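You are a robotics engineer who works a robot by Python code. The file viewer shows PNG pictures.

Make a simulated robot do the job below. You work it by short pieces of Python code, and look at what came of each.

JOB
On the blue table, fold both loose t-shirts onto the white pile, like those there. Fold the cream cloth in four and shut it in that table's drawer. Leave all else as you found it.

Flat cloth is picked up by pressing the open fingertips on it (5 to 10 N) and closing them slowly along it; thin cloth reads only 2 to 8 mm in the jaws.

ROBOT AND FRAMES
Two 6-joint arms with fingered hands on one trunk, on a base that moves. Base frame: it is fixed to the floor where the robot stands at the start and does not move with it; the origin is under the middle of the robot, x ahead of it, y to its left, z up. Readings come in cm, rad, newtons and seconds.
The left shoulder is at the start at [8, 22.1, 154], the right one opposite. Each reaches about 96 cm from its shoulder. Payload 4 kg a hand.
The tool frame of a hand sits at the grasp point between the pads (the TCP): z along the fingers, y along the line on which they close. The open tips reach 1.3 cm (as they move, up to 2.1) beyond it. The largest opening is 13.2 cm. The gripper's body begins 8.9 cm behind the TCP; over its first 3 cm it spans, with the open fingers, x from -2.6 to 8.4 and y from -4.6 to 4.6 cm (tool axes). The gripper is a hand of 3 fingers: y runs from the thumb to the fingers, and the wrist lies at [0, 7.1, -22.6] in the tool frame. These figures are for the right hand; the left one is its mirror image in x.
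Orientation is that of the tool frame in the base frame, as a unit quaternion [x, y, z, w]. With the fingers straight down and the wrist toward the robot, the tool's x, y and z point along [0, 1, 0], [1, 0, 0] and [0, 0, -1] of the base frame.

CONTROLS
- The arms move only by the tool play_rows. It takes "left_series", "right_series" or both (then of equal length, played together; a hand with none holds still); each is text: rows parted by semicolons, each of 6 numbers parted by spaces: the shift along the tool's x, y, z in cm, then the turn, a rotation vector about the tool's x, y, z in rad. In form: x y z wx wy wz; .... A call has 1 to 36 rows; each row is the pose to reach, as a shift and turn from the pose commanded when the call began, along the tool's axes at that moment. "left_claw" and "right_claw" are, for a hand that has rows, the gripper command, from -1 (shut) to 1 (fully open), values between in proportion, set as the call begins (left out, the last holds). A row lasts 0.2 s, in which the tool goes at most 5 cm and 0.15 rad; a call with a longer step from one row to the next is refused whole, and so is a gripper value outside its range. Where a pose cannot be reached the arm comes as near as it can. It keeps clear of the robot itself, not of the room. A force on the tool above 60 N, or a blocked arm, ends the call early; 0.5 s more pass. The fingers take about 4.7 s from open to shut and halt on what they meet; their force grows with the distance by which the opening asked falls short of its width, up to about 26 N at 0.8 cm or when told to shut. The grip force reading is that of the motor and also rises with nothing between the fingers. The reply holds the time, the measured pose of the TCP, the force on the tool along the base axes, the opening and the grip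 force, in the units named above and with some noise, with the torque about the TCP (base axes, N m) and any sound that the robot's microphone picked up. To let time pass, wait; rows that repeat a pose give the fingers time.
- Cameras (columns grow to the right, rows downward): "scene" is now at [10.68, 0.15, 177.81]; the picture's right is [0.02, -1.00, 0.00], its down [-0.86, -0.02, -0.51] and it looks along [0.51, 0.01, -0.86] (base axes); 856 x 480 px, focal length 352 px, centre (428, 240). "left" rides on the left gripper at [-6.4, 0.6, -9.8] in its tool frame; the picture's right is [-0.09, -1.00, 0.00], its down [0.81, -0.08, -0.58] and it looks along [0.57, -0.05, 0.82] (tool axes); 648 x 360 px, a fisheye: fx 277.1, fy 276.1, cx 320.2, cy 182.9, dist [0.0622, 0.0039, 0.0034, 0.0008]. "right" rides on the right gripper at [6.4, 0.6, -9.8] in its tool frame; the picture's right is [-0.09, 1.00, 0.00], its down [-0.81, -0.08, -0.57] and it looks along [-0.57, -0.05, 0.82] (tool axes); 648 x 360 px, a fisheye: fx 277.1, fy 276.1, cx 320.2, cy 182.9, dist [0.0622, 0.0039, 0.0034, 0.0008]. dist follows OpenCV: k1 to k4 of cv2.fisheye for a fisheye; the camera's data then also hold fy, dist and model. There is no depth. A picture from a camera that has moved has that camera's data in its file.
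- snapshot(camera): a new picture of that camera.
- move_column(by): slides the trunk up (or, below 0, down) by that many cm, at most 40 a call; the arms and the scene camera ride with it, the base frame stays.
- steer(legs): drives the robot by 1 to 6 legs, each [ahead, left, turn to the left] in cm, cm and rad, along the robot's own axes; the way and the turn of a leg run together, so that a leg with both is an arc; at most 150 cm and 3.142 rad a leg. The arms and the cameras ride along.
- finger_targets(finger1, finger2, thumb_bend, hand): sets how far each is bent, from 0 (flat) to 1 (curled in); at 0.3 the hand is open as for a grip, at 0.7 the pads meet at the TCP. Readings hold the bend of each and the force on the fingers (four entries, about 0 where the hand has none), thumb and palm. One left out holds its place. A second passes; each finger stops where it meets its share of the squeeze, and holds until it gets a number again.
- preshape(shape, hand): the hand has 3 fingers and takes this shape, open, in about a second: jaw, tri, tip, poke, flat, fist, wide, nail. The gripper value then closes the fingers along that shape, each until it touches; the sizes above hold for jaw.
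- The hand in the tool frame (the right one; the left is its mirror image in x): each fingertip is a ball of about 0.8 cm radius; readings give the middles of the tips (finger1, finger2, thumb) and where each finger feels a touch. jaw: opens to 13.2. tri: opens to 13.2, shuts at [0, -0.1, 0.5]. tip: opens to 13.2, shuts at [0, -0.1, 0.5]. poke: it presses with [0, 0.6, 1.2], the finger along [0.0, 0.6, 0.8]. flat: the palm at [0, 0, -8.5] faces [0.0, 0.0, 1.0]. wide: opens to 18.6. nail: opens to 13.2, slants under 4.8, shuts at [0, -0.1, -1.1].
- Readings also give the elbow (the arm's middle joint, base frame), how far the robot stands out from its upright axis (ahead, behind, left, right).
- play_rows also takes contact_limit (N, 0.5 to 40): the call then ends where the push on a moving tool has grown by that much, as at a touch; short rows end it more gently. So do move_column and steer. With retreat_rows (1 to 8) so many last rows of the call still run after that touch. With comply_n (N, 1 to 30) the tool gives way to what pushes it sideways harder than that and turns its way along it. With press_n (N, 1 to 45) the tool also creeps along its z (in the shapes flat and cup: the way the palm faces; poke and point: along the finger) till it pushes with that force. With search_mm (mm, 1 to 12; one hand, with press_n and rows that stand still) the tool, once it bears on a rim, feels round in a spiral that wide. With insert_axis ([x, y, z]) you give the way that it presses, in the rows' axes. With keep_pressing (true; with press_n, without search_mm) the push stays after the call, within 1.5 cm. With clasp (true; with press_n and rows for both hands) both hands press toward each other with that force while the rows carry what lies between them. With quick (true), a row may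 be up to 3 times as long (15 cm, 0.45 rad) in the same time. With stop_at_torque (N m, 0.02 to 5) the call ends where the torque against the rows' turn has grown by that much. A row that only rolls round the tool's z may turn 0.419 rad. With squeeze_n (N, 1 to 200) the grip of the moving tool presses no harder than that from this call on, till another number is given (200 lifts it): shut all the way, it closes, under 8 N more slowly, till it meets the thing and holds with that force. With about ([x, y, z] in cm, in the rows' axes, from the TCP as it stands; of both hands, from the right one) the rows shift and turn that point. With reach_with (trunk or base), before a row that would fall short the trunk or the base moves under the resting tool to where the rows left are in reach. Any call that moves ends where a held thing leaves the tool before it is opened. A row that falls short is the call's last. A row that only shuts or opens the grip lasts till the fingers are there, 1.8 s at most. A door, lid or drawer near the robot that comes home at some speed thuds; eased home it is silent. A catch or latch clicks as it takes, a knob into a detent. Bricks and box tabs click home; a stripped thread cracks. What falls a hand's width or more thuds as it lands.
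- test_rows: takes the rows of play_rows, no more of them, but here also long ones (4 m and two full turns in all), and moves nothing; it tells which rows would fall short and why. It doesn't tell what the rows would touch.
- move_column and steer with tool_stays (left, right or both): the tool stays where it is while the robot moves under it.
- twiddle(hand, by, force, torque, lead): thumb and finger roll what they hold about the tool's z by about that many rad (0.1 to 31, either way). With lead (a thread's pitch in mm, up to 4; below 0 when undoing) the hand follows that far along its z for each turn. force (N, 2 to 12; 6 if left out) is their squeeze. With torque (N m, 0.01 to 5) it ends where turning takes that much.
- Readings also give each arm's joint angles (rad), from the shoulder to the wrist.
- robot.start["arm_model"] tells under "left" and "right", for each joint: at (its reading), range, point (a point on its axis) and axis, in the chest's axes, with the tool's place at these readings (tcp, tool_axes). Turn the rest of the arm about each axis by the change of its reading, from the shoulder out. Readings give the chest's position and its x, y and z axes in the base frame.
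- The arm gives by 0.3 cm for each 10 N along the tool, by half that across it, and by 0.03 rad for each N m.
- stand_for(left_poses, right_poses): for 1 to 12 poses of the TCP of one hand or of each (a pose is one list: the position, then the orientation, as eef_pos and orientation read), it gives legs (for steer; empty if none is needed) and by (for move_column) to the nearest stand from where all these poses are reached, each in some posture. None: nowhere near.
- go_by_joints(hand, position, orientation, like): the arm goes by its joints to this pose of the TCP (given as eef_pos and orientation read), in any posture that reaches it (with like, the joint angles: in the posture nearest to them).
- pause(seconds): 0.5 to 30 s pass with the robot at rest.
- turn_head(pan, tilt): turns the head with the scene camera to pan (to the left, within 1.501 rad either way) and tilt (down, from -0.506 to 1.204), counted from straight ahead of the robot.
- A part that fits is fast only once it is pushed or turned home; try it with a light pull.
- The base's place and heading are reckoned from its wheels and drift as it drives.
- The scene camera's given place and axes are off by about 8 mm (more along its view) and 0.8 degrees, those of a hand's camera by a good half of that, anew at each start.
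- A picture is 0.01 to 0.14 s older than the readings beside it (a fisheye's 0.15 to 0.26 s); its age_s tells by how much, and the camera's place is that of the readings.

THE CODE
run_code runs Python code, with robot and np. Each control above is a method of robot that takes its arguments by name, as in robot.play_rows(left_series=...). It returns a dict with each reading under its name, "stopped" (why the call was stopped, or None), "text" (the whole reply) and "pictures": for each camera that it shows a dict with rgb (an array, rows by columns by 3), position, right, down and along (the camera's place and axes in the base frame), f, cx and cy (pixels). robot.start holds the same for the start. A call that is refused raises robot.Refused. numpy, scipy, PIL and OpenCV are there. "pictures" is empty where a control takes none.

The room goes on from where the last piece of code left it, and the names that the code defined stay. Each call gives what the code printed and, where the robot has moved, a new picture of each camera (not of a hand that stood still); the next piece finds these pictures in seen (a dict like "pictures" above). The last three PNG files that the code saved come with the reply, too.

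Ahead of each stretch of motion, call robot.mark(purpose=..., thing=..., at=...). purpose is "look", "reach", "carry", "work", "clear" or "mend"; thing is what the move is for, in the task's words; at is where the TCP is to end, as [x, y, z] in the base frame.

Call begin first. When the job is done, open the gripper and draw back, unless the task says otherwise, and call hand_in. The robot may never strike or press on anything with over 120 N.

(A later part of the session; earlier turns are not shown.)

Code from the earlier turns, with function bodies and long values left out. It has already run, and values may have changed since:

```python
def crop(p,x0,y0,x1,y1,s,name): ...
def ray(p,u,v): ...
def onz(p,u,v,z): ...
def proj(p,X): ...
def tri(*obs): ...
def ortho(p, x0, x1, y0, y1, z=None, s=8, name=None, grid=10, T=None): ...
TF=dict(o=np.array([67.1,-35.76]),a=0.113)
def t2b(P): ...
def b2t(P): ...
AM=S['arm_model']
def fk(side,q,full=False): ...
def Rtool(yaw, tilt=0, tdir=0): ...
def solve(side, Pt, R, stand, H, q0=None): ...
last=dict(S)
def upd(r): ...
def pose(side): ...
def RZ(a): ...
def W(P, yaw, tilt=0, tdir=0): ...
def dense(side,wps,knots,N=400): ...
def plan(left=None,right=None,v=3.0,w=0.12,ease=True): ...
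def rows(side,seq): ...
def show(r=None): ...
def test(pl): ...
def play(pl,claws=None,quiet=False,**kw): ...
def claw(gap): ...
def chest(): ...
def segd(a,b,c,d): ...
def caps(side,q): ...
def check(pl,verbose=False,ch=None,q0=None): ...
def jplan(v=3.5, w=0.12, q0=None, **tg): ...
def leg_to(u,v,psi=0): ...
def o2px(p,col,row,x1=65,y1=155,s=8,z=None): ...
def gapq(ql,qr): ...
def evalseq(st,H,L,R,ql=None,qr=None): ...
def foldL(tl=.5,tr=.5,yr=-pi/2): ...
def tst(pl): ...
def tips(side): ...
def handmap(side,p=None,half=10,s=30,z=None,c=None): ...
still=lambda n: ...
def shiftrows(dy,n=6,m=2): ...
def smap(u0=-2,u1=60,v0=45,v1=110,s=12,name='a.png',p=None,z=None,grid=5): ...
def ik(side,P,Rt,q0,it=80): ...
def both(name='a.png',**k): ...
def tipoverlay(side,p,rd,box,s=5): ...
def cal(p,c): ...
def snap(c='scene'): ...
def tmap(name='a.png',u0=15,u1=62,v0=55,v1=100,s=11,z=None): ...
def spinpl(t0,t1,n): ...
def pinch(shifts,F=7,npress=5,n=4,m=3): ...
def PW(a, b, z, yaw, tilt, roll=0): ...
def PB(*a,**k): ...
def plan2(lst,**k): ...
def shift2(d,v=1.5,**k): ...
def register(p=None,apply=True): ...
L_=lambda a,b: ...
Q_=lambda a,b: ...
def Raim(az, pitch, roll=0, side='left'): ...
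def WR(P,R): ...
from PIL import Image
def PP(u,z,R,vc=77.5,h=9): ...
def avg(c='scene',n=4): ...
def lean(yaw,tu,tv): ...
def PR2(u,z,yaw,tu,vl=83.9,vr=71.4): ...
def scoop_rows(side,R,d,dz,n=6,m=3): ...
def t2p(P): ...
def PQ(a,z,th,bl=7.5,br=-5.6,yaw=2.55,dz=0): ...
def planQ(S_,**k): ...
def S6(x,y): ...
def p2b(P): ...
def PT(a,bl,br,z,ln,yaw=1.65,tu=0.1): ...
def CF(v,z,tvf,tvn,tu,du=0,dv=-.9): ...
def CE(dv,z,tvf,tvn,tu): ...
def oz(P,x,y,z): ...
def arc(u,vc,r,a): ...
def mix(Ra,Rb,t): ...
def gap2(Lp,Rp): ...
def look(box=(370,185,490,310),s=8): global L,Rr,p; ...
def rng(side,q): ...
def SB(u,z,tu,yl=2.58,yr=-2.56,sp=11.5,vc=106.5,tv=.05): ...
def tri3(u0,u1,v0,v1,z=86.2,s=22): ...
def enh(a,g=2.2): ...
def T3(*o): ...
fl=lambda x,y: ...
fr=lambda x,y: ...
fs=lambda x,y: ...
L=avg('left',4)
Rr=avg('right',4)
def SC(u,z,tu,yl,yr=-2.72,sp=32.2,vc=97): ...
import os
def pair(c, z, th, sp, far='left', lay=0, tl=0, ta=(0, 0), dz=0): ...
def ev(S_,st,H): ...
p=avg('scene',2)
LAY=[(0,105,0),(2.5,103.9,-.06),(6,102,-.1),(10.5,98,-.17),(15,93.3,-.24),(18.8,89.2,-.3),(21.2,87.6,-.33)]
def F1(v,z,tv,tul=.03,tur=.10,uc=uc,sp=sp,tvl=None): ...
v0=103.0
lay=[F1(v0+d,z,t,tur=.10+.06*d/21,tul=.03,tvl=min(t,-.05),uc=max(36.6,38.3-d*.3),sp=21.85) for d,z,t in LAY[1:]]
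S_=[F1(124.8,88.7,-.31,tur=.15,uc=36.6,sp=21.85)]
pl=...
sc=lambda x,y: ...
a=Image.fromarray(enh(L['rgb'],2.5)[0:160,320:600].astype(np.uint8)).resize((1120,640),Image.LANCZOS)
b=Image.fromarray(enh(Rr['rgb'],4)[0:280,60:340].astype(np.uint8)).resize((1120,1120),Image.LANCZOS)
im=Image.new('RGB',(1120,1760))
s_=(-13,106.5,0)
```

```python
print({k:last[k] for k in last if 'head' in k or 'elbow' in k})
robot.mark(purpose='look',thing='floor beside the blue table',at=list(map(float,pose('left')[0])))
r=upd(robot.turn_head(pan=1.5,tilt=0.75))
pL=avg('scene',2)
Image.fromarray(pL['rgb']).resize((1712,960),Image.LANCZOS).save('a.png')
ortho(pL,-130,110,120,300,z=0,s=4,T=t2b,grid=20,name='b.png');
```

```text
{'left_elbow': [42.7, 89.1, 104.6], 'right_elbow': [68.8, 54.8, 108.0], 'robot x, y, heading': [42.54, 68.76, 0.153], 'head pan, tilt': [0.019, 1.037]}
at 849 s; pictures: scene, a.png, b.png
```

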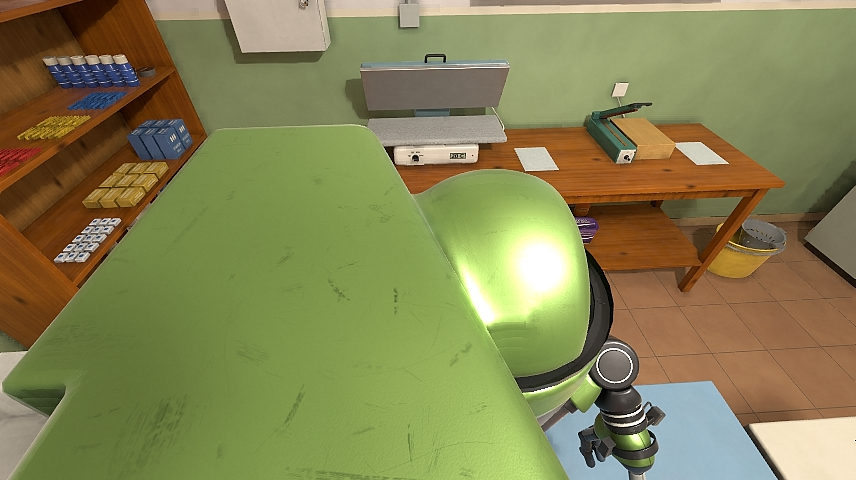

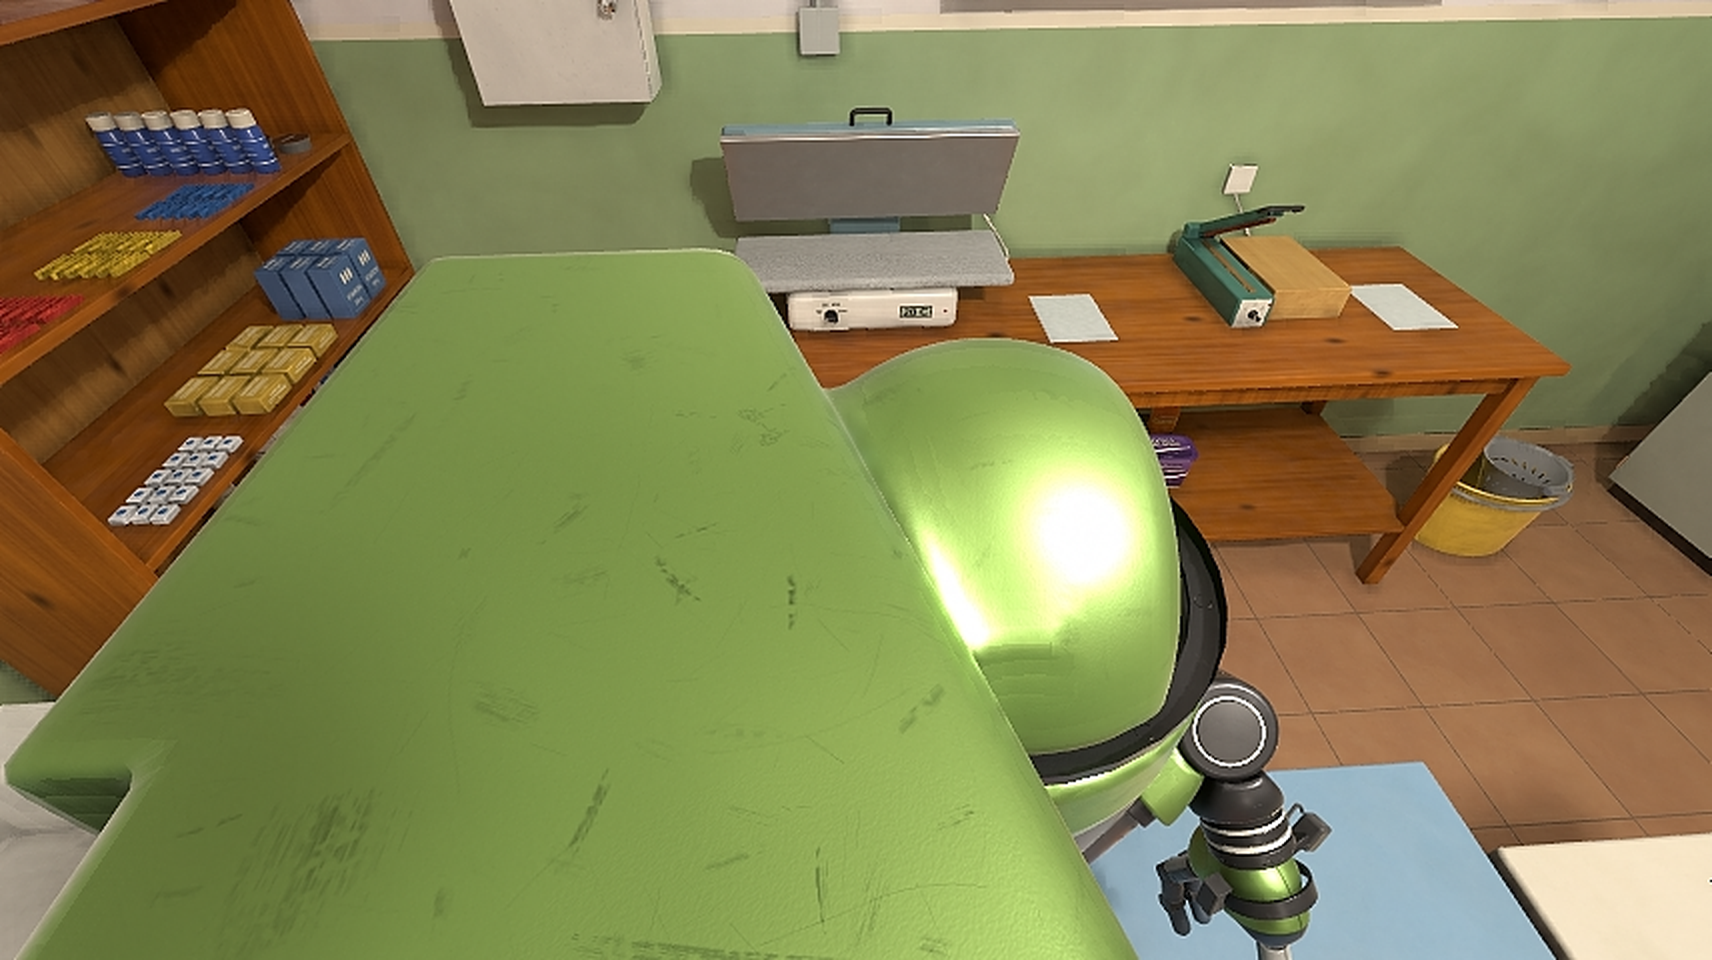

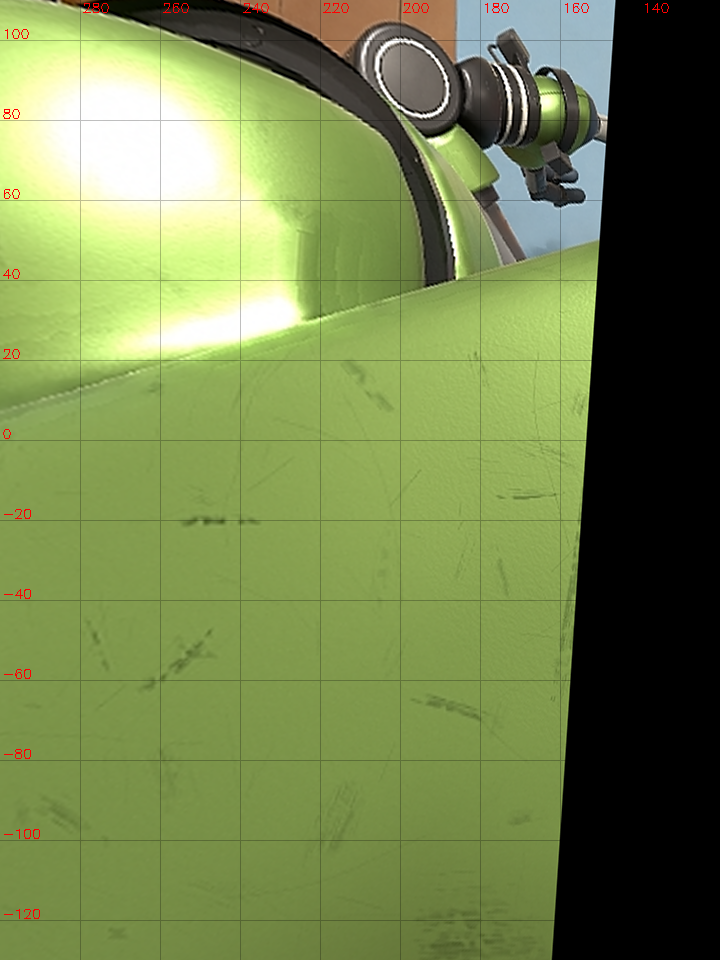

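```python
p0=robot.start['pictures']['scene']
print(p0.keys(), b2t(np.array(p0['position'])))
a=ortho(p0,-110,110,100,290,z=0,s=4,T=t2b,grid=20)
b=ortho(L,-190,30,100,290,z=0,s=4,T=t2b,grid=20)
Image.fromarray(np.hstack([a,b])).save('b.png')
Image.fromarray(p0['rgb']).resize((1712,960),Image.LANCZOS).save('a.png')
print(sorted(os.listdir('pics'))[:20],len(os.listdir('pics')))
```

```text
dict_keys(['position', 'right', 'down', 'along', 'f', 'cx', 'cy', 'age_s', 'rgb']) [-54.62  43.34 177.81]
['000_left.json', '000_left.png', '000_right.json', '000_right.png', '000_scene.json', '000_scene.png', '001_left.json', '001_left.png', '001_right.json', '001_right.png', '001_scene.json', '001_scene.png', '003_left.json', '003_left.png', '003_right.json', '003_right.png', '003_scene.json', '003_scene.png', '005_left.json', '005_left.png'] 2626
at 849 s; pictures: b.png, a.png
```

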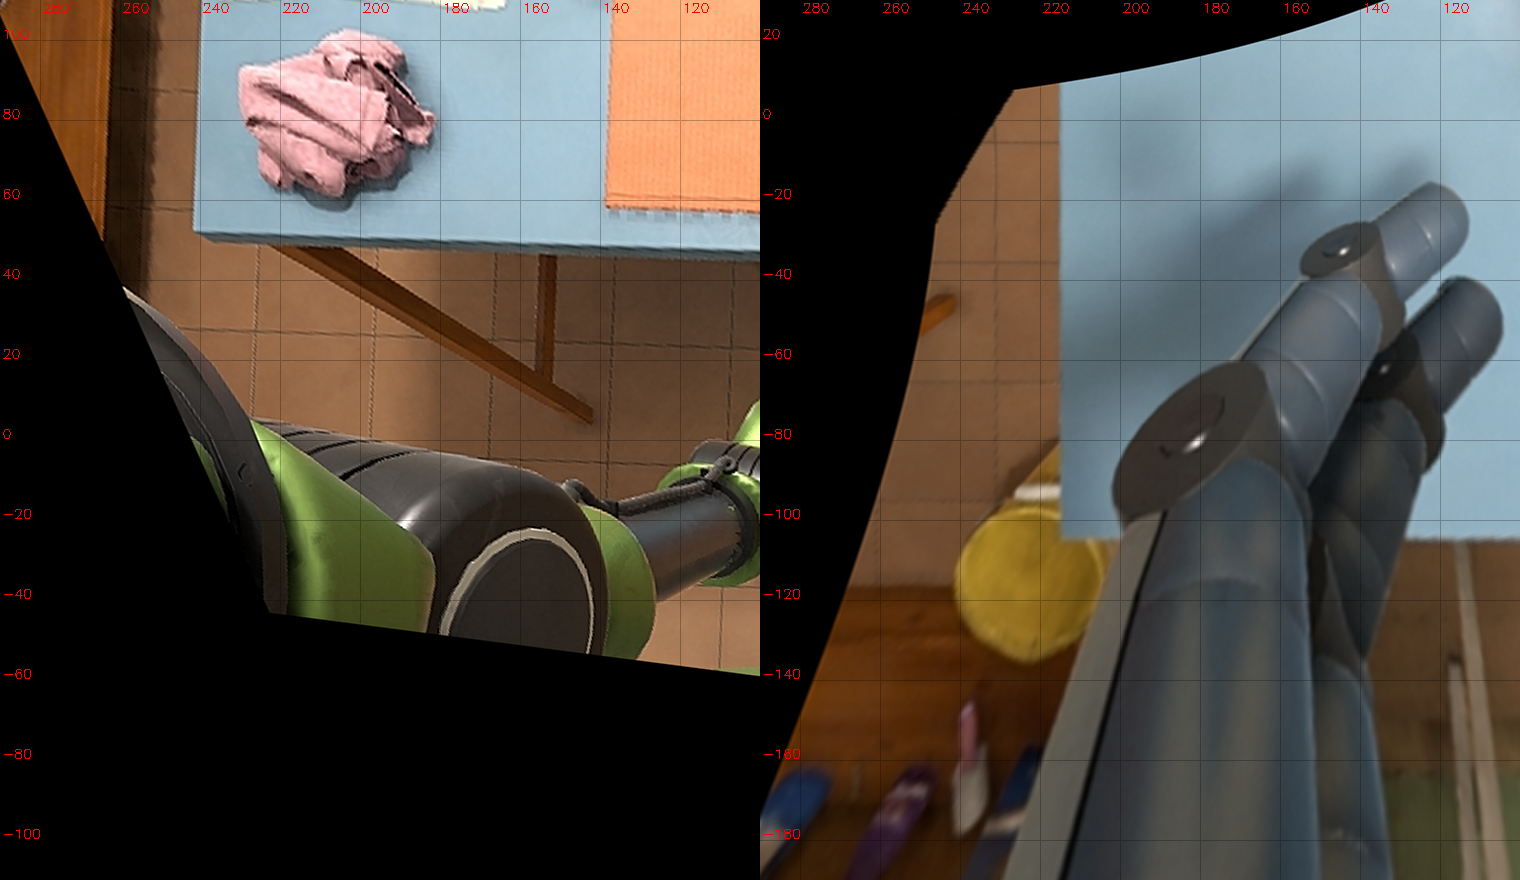

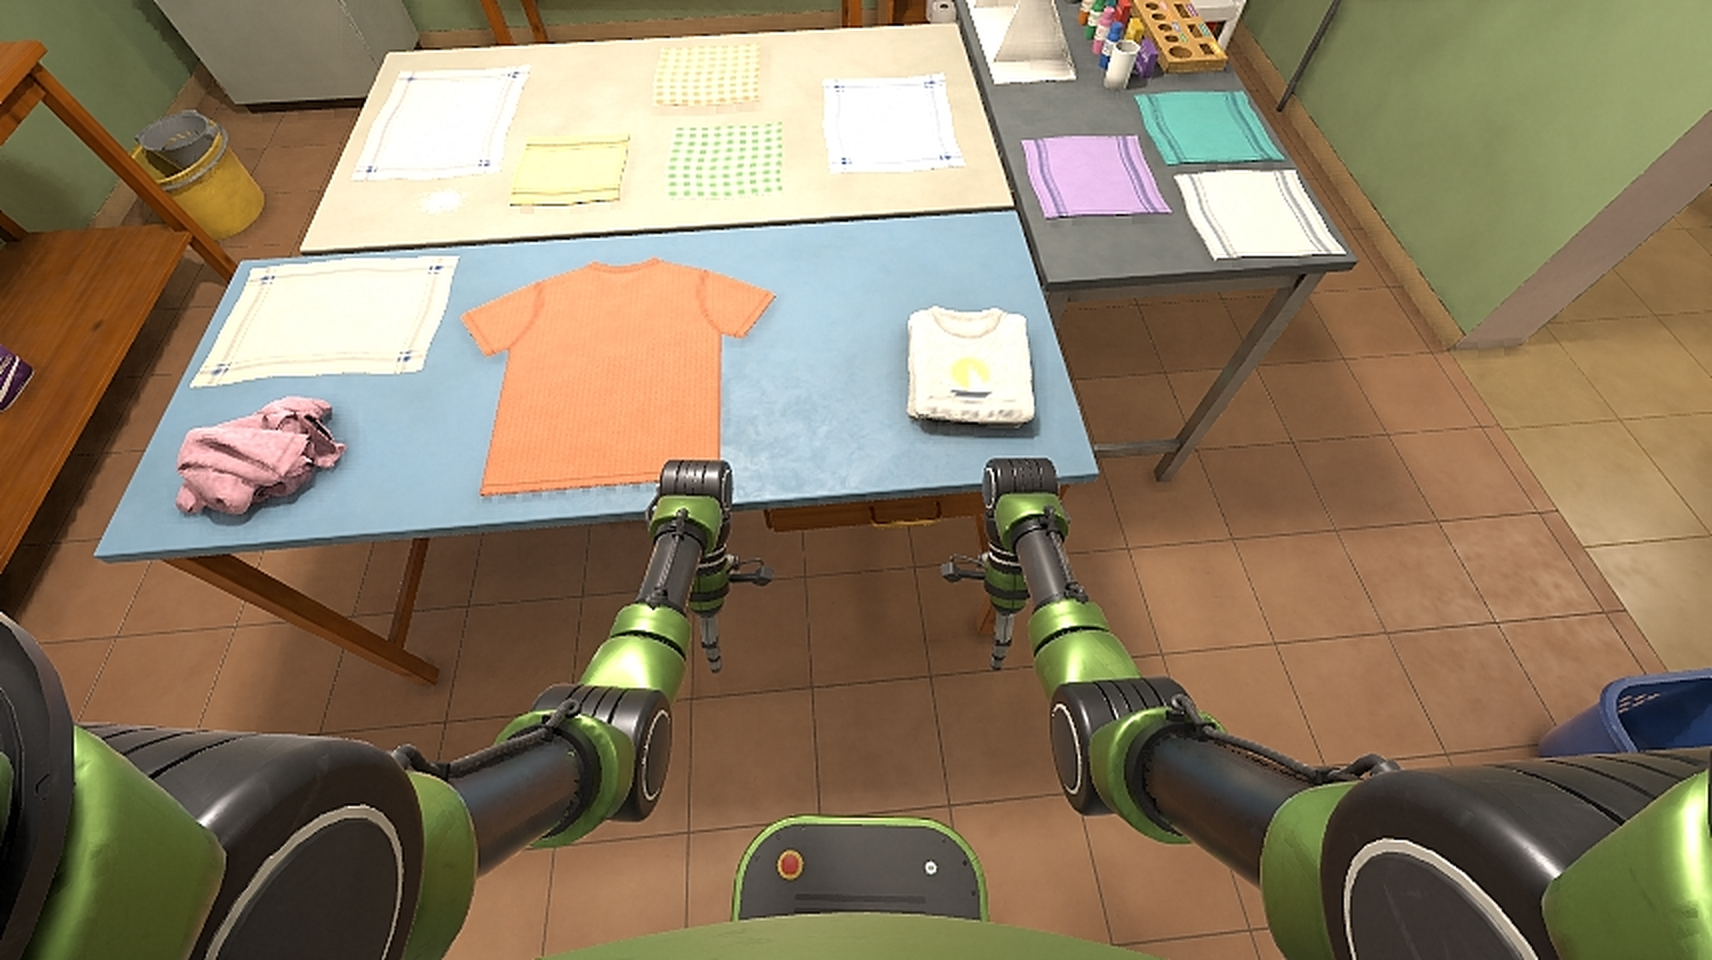

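```python
import json,glob
fs=sorted(glob.glob('pics/*_left.json'),key=os.path.getmtime)[-40:]
def loadp(f):
    d=json.load(open(f));d['rgb']=np.array(Image.open(f[:-4]+'png').convert('RGB'));return d
for f in fs[::1]:
    d=json.load(open(f));print(f,np.round(b2t(np.array(d['position'],float)),1)) if 'position' in d else print(f,list(d))
```

```text
pics/1311_left.json [ 34.6 106.3  96.3]
pics/624_left.json [57.5 88.3 99.8]
pics/742_left.json [-15.1  73.7 114. ]
pics/059_left.json [ 35.4  93.8 109.3]
pics/915_left.json [ 36.5 119.3  99.9]
pics/825_left.json [ 36.4 114.3  96.4]
pics/302_left.json [ 17.  111.4 125.9]
pics/1054_left.json [ 38.6 121.8 105.9]
pics/975_left.json [ 34.6 124.   96.7]
pics/483_left.json [25.8 79.4 97.2]
pics/341_left.json [  4.1  88.6 147. ]
pics/146_left.json [ 43.1  71.6 112. ]
pics/067_left.json [ 10.9  88.4 100.1]
pics/582_left.json [28.4 61.1 99.8]
pics/1266_left.json [ 41.9 106.1  97. ]
pics/383_left.json [ 58.1  92.8 103.8]
pics/1193_left.json [ 35.  132.5 113.8]
pics/1109_left.json [ 24.5 108.7  97.9]
pics/295_left.json [ -4.2  74.2 130.4]
pics/507_left.json [ 29.   85.2 100.3]
pics/1124_left.json [ 38.6 126.1 105.4]
pics/925_left.json [36.5 89.3 96.2]
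pics/1180_left.json [ 35.  132.5 113.8]
pics/754_left.json [-15.2  73.7 114. ]
pics/601_left.json [ 27.6  88.6 103.8]
pics/1227_left.json [ 30.8 124.4 127.1]
pics/857_left.json [ 36.5 101.6 110.3]
pics/094_left.json [43.8 79.6 97.1]
pics/1344_left.json [ 33.3 104.6 114.5]
pics/277_left.json [ 32.  140.  112.4]
pics/529_left.json [30.7 99.5 97.8]
pics/225_left.json [ 17.   28.3 104.3]
pics/161_left.json [ 38.1  72.8 118.5]
pics/847_left.json [ 36.4 113.2  99.7]
pics/120_left.json [ 19.2  75.  108.6]
pics/267_left.json [ 32.  139.8 112.5]
pics/1158_left.json [ 38.6 126.1 105.4]
pics/1199_left.json [ 35.  132.5 113.8]
pics/1060_left.json [ 38.6 121.8 105.9]
pics/1345_left.json [ 33.3 104.6 114.6]
at 849 s; pictures: none, as the robot has not moved
```

```python
ims=[loadp('pics/%s_left.json'%k) for k in('1227','277','341','1193')]
Image.fromarray(np.vstack([np.hstack([ims[0]['rgb'],ims[1]['rgb']]),np.hstack([ims[2]['rgb'],ims[3]['rgb']])])).save('a.png')
```

```text
at 849 s; pictures: a.png
```

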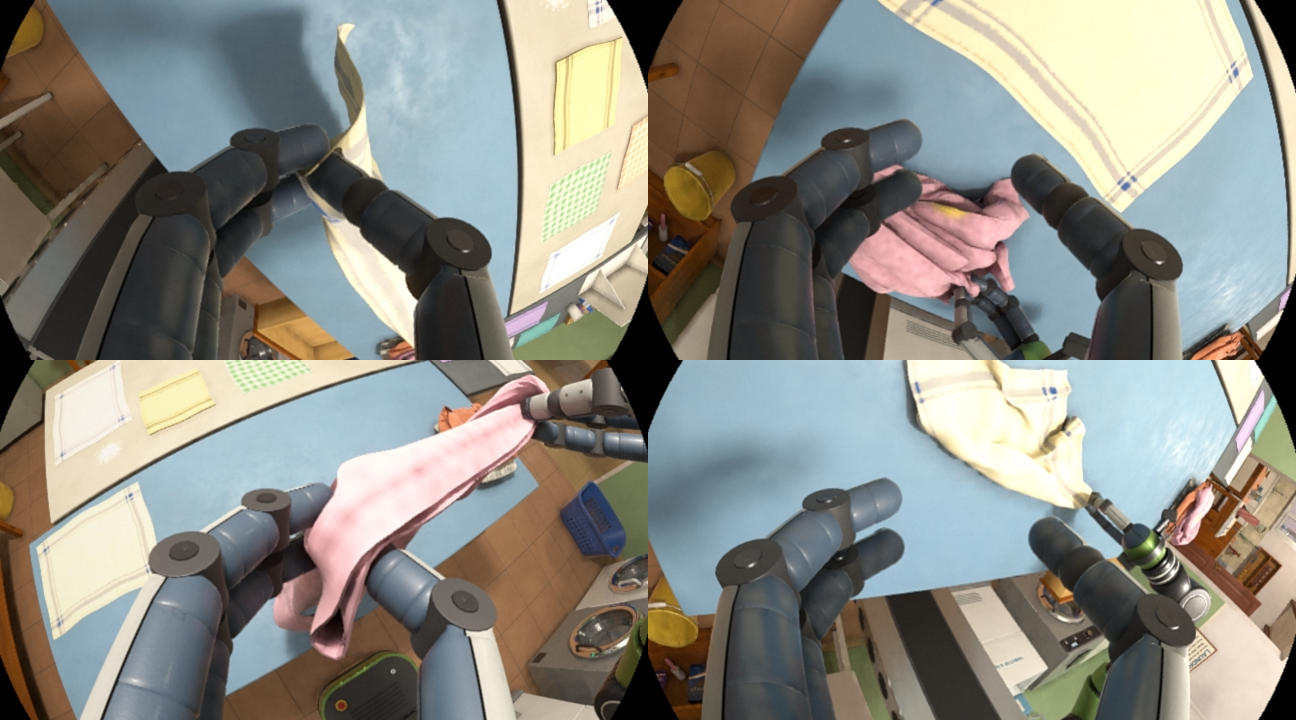

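```python
for d in ims:
    for k in('position','right','down','along'): d[k]=np.array(d[k],float)
a=ortho(ims[1],-150,30,90,270,z=0,s=4,T=t2b,grid=20)
b=ortho(ims[0],-150,30,90,270,z=0,s=4,T=t2b,grid=20)
Image.fromarray(enh(np.hstack([a,b]),.6).astype(np.uint8)).save('b.png')
```

```text
at 849 s; pictures: b.png
```

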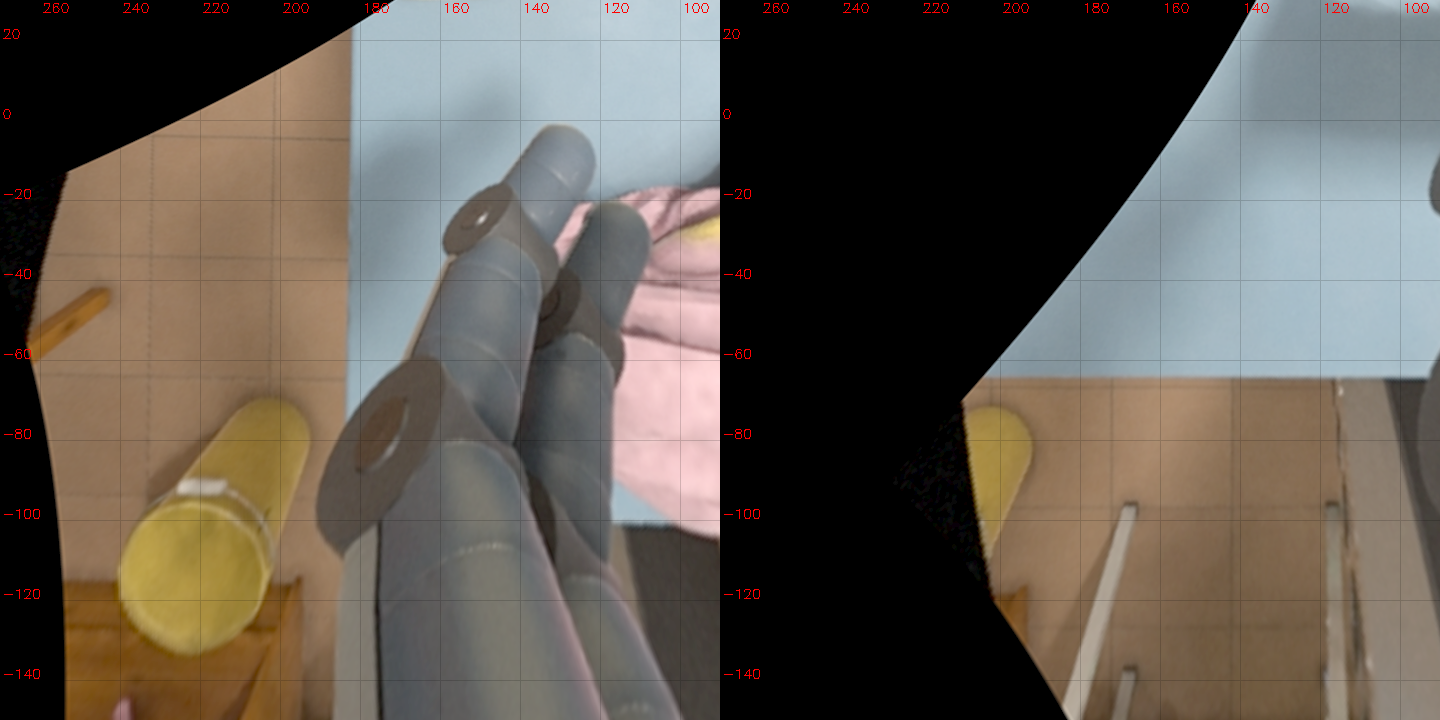

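```python
robot.mark(purpose='reach',thing='drawer',at=list(map(float,t2b(np.array([-32.5,36,100])))))
upd(robot.turn_head(pan=0,tilt=1.08))
def legs_via(W_):
    x,y,h=last['robot x, y, heading'];out=[]
    for u,v,psi in W_:
        tg=t2b([u,v,0])[:2];th=TF['a']+psi-h;d=RZ(-h)[:2,:2]@(tg-[x,y])
        if abs(th)>1e-4:
            V=np.array([[np.sin(th),-(1-np.cos(th))],[1-np.cos(th),np.sin(th)]])/th;d=np.linalg.solve(V,d)
        out.append([float(d[0]),float(d[1]),float(th)]);x,y=tg;h+=th
    return out
lg=legs_via([(-24,102,-.3),(-30,92,-np.pi/2)]);print(lg)
r=upd(robot.steer(legs=lg));show(r)
register(apply=False)
```

```text
[[-10.301377832377211, -6.082449552520558, -0.3044676920607988], [4.804168319863767, -11.523916014123554, -1.2707963267948965]]
t 855.6 stopped: None
  left T [-6.89 57.11 98.  ] yaw 0.32 z [-0.15 -0.05 -0.99] F [-0.1, -0.4, 0.8] gap 3.23 gf 0.0 ff [0.0, 0.0, 0.0, 0.0, 0.0, 0.0]
  right T [-33.05  36.45  99.99] yaw 3.11 z [ 0.   -0.06 -1.  ] F [-0.2, 0.2, -0.8] gap 3.39 gf 0.0 ff [0.1, 0.0, 0.0, 0.1, 0.1, 0.0]
  | stops so far: 1
reg [-0.145, 1.218, 0.0137] n 103 30 res 0.08
at 856 s; pictures: scene, right, left
```

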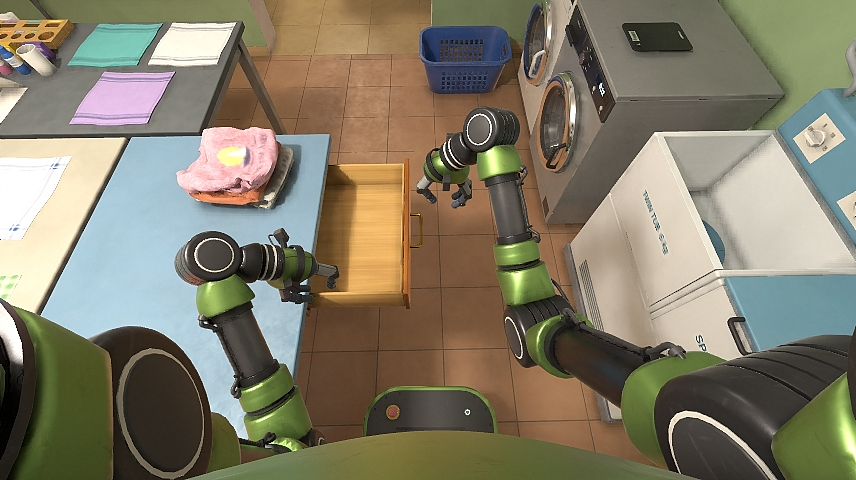

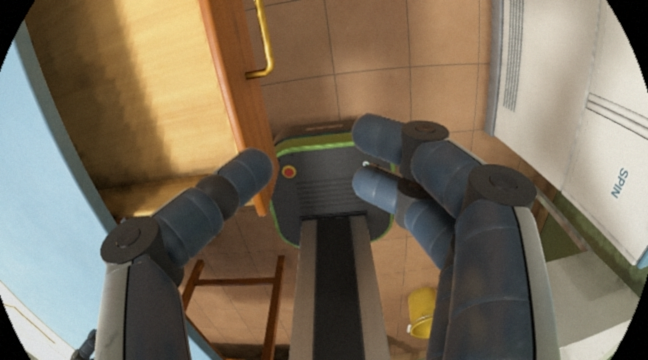

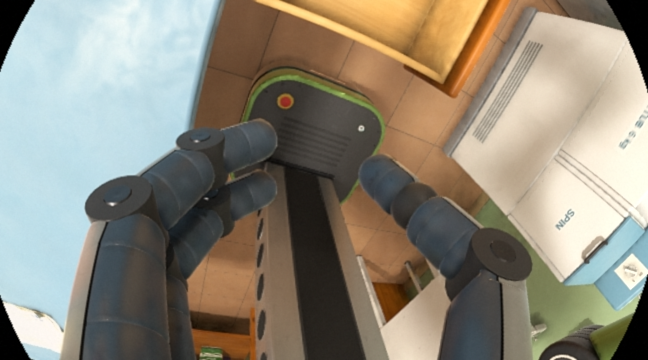

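```python
register()
look(box=(290,140,450,320),s=7)
Image.fromarray(np.vstack([L['rgb'][:180,216:],Rr['rgb'][60:240,:432]]).astype(np.uint8)).resize((1296,1080),Image.LANCZOS).save('a.png')
show()
```

```text
reg [-0.144, 1.2181, 0.0137] n 103 30 res 0.07
reg [0.0023, -0.0754, 0.001] n 100 24 res 0.09
t 855.6 stopped: None
  left T [-5.92 56.06 98.  ] yaw 0.31 z [-0.15 -0.05 -0.99] F [-0.1, -0.4, 0.8] gap 3.23 gf 0.0 ff [0.0, 0.0, 0.0, 0.0, 0.0, 0.0]
  right T [-32.39  35.79  99.99] yaw 3.09 z [ 0.   -0.06 -1.  ] F [-0.2, 0.2, -0.8] gap 3.39 gf 0.0 ff [0.1, 0.0, 0.0, 0.1, 0.1, 0.0]
  | stops so far: 1
at 856 s; pictures: c.png, a.png
```

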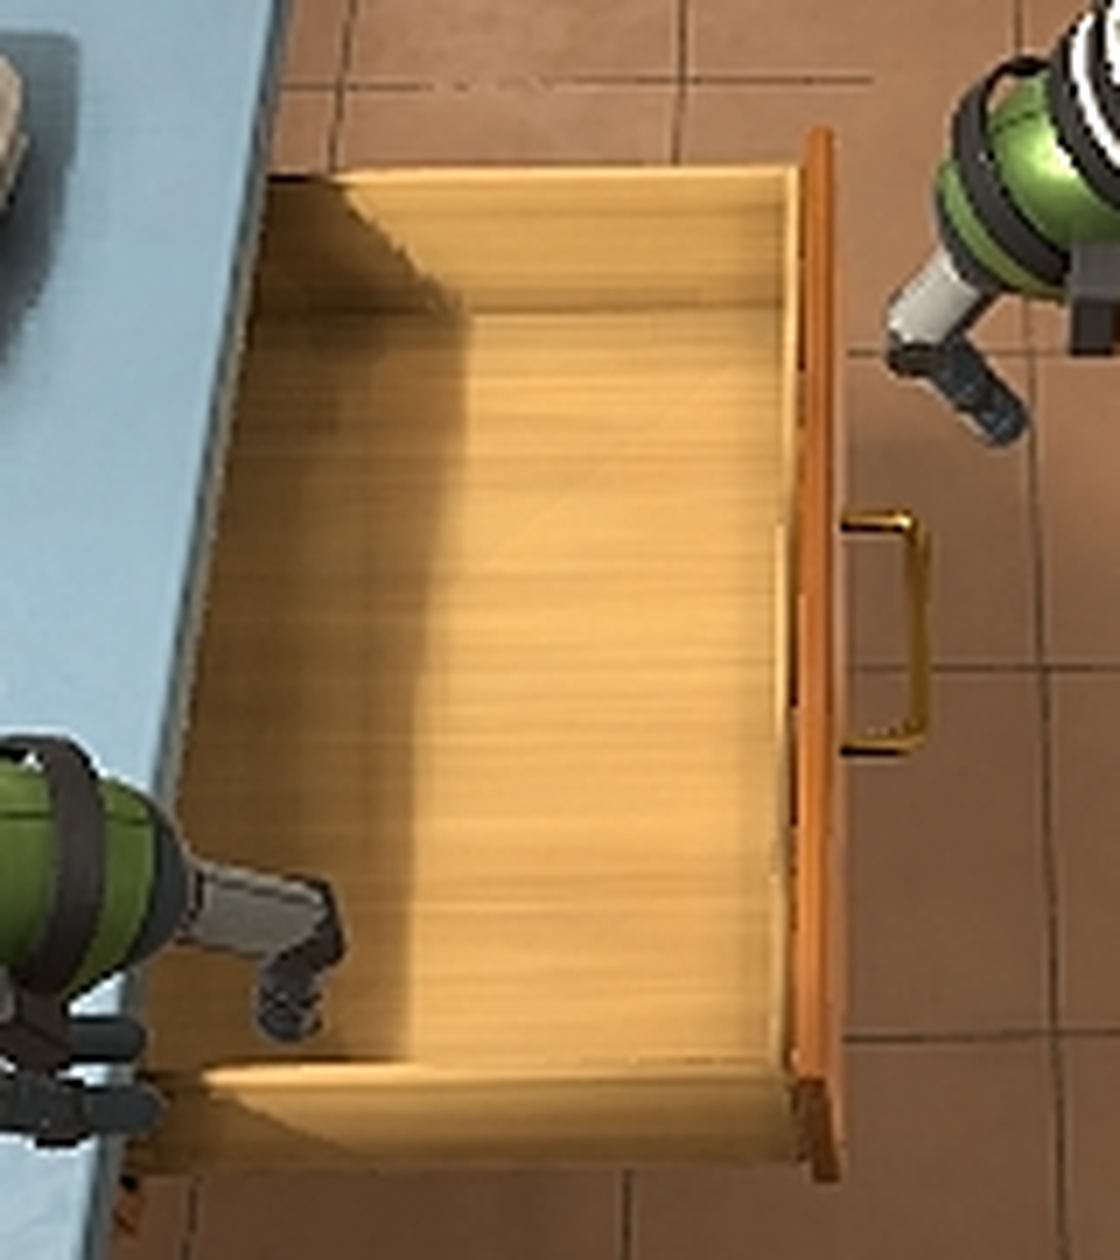

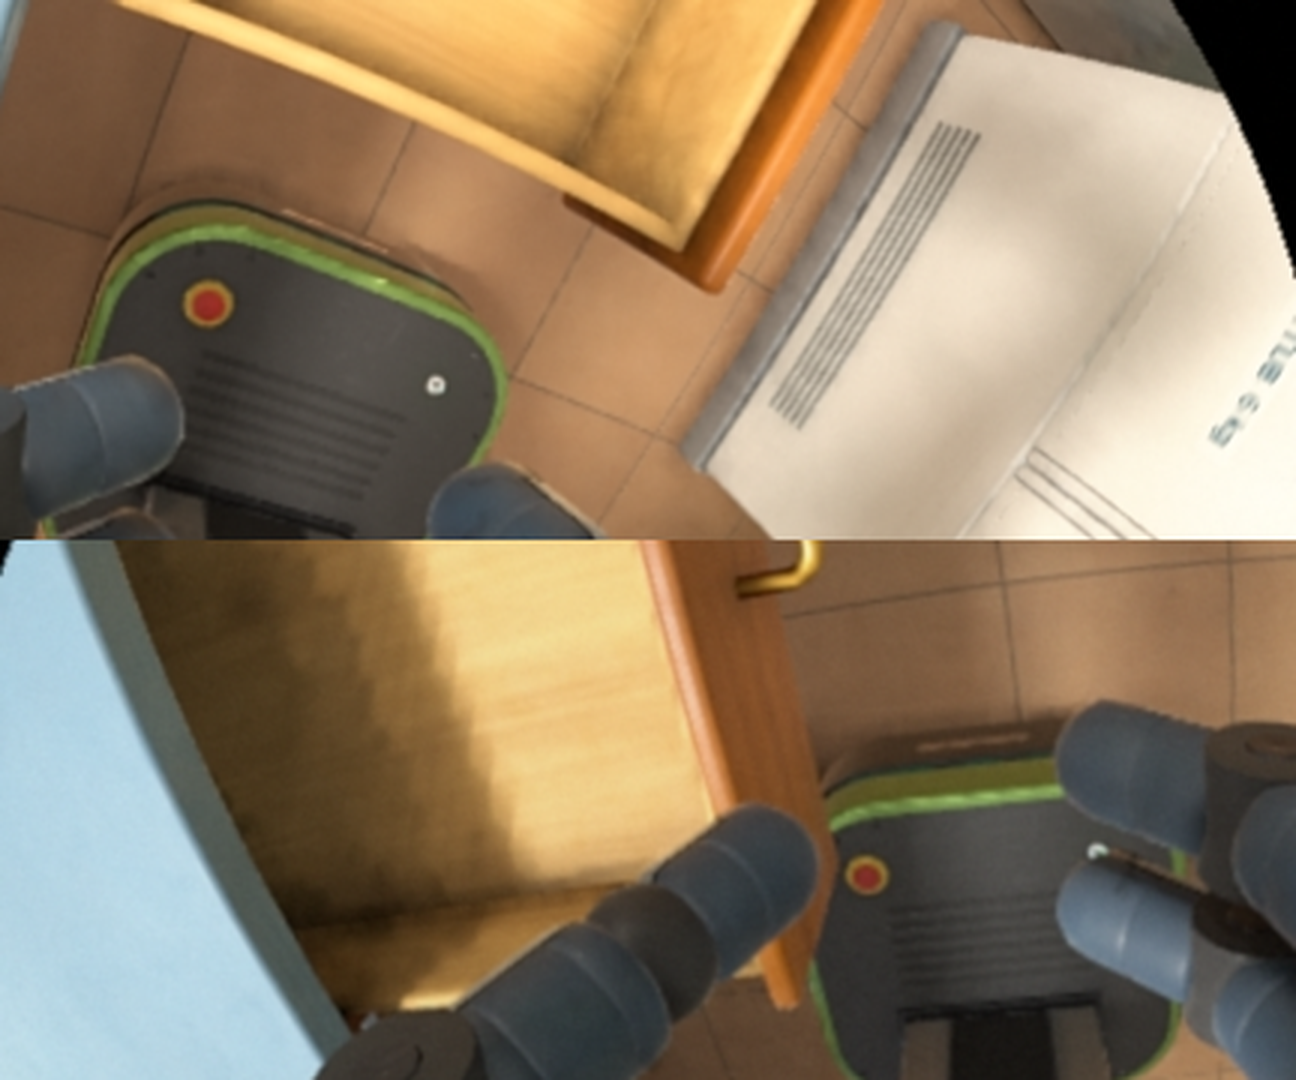

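```python
sc=lambda x,y:(290+x/7-.5,140+y/7-.5)
lc=lambda x,y:(216+x/3-.5,y/3-.5)
rc=lambda x,y:(x/3-.5,60+(y-540)/3-.5)
print('panel top near corner',T3((L,*lc(712,288)),(Rr,*rc(788,1005)),(p,*sc(808,1080))))
print('panel bottom near',T3((L,*lc(570,203)),(p,*sc(815,1180))))
print('box rim corner',T3((L,*lc(680,250)),(p,*sc(790,1078))))
print('handle post',T3((Rr,*rc(742,587)),(p,*sc(842,748))))
for z in(69,70,71,72,73):
    print(z,'near seam (R)',oz(Rr,*rc(450,912),z),'far seam (scene)',oz(p,*sc(600,312),z),'front seam(L)',oz(L,*lc(615,75),z),oz(p,*sc(772,700),z))
for z in(79,80,81): print(z,'rim far',oz(p,*sc(600,178),z),'rim near',oz(p,*sc(600,1068),z),oz(L,*lc(400,112),z),'front',oz(p,*sc(782,200),z),oz(L,*lc(750,100),z))
print(oz(p,*sc(808,600),82),oz(p,*sc(830,600),82),oz(p,*sc(917,630),75.5))
```

```text
panel top near corner ([-22.9, 51.4, 81.9], [0.31, 0.48, 0.58])
panel bottom near ([-23.0, 51.2, 68.6], [0.23, 0.23])
box rim corner ([-22.6, 50.6, 79.2], [0.17, 0.17])
handle post ([-23.6, 34.9, 75.0], [0.53, 0.53])
69 near seam (R) [ 3.9 51.1 69. ] far seam (scene) [-11.9   8.1  69. ] front seam(L) [-21.9  44.4  69. ] [-20.7  29.6  69. ]
70 near seam (R) [ 3.  50.6 70. ] far seam (scene) [-12.1   8.9  70. ] front seam(L) [-21.4  44.6  70. ] [-20.8  30.1  70. ]
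71 near seam (R) [ 2.1 50.1 71. ] far seam (scene) [-12.3   9.7  71. ] front seam(L) [-20.9  44.7  71. ] [-20.9  30.7  71. ]
72 near seam (R) [ 1.2 49.6 72. ] far seam (scene) [-12.5  10.4  72. ] front seam(L) [-20.4  44.9  72. ] [-21.   31.2  72. ]
73 near seam (R) [ 0.2 49.1 73. ] far seam (scene) [-12.6  11.2  73. ] front seam(L) [-19.9  45.1  73. ] [-21.   31.7  73. ]
79 rim far [-13.3   8.3  79. ] rim near [-15.5  50.2  79. ] [-10.3  50.6  79. ] front [-21.4   9.7  79. ] [-22.4  44.   79. ]
80 rim far [-13.4   9.1  80. ] rim near [-15.7  50.6  80. ] [-10.   50.6  80. ] front [-21.5  10.5  80. ] [-21.7  44.3  80. ]
81 rim far [-13.6  10.   81. ] rim near [-15.8  50.9  81. ] [-9.8 50.6 81. ] front [-21.6  11.3  81. ] [-20.9  44.5  81. ]
[-23.1  32.1  82. ] [-24.   32.1  82. ] [-27.3  29.8  75.5]
at 856 s; pictures: none, as the robot has not moved
```

```python
Rk=lean(3.14,0,-.05)
robot.mark(purpose='reach',thing='drawer',at=list(map(float,t2b(np.array([-23.3,35,81.2])))))
pl=plan(right=[WR((-24.2,35.2,89),Rk),WR((-23.3,35,85),Rk)],v=3.5);check(pl)
play(pl,claws=dict(right=claw(5)),quiet=True)
pl=plan(right=[WR((-23.3,35,81.2),Rk)],v=1.0,ease=False)
r=play(pl,contact_limit=6)
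look(box=(330,140,490,320),s=6)
```

```text
right rows 8 maxerr 0.00@5 margins [1.45 1.51 0.84 2.2  0.27 0.92] qend [-0.42  0.39  0.    1.26  0.63 -1.34  1.9 ] maxdq 0.09
arm gap min 19.8@6
t 859.7 stopped: None
  left T [-5.93 56.05 97.99] yaw 0.31 z [-0.15 -0.05 -0.99] F [0.2, -0.3, 0.8] gap 3.23 gf 0.0 ff [0.0, 0.0, 0.1, 0.1, 0.0, 0.0]
  right T [-23.32  35.    81.22] yaw 3.14 z [ 0.   -0.05 -1.  ] F [0.3, 0.3, -0.1] gap 5.1 gf 0.2 ff [0.0, 0.0, 0.1, 0.0, 0.0, 0.1]
  | right joints allow a turn about the tool's z of: [0.873, -1.571] | stops so far: 1
at 860 s; pictures: scene, right, a.png, c.png
```

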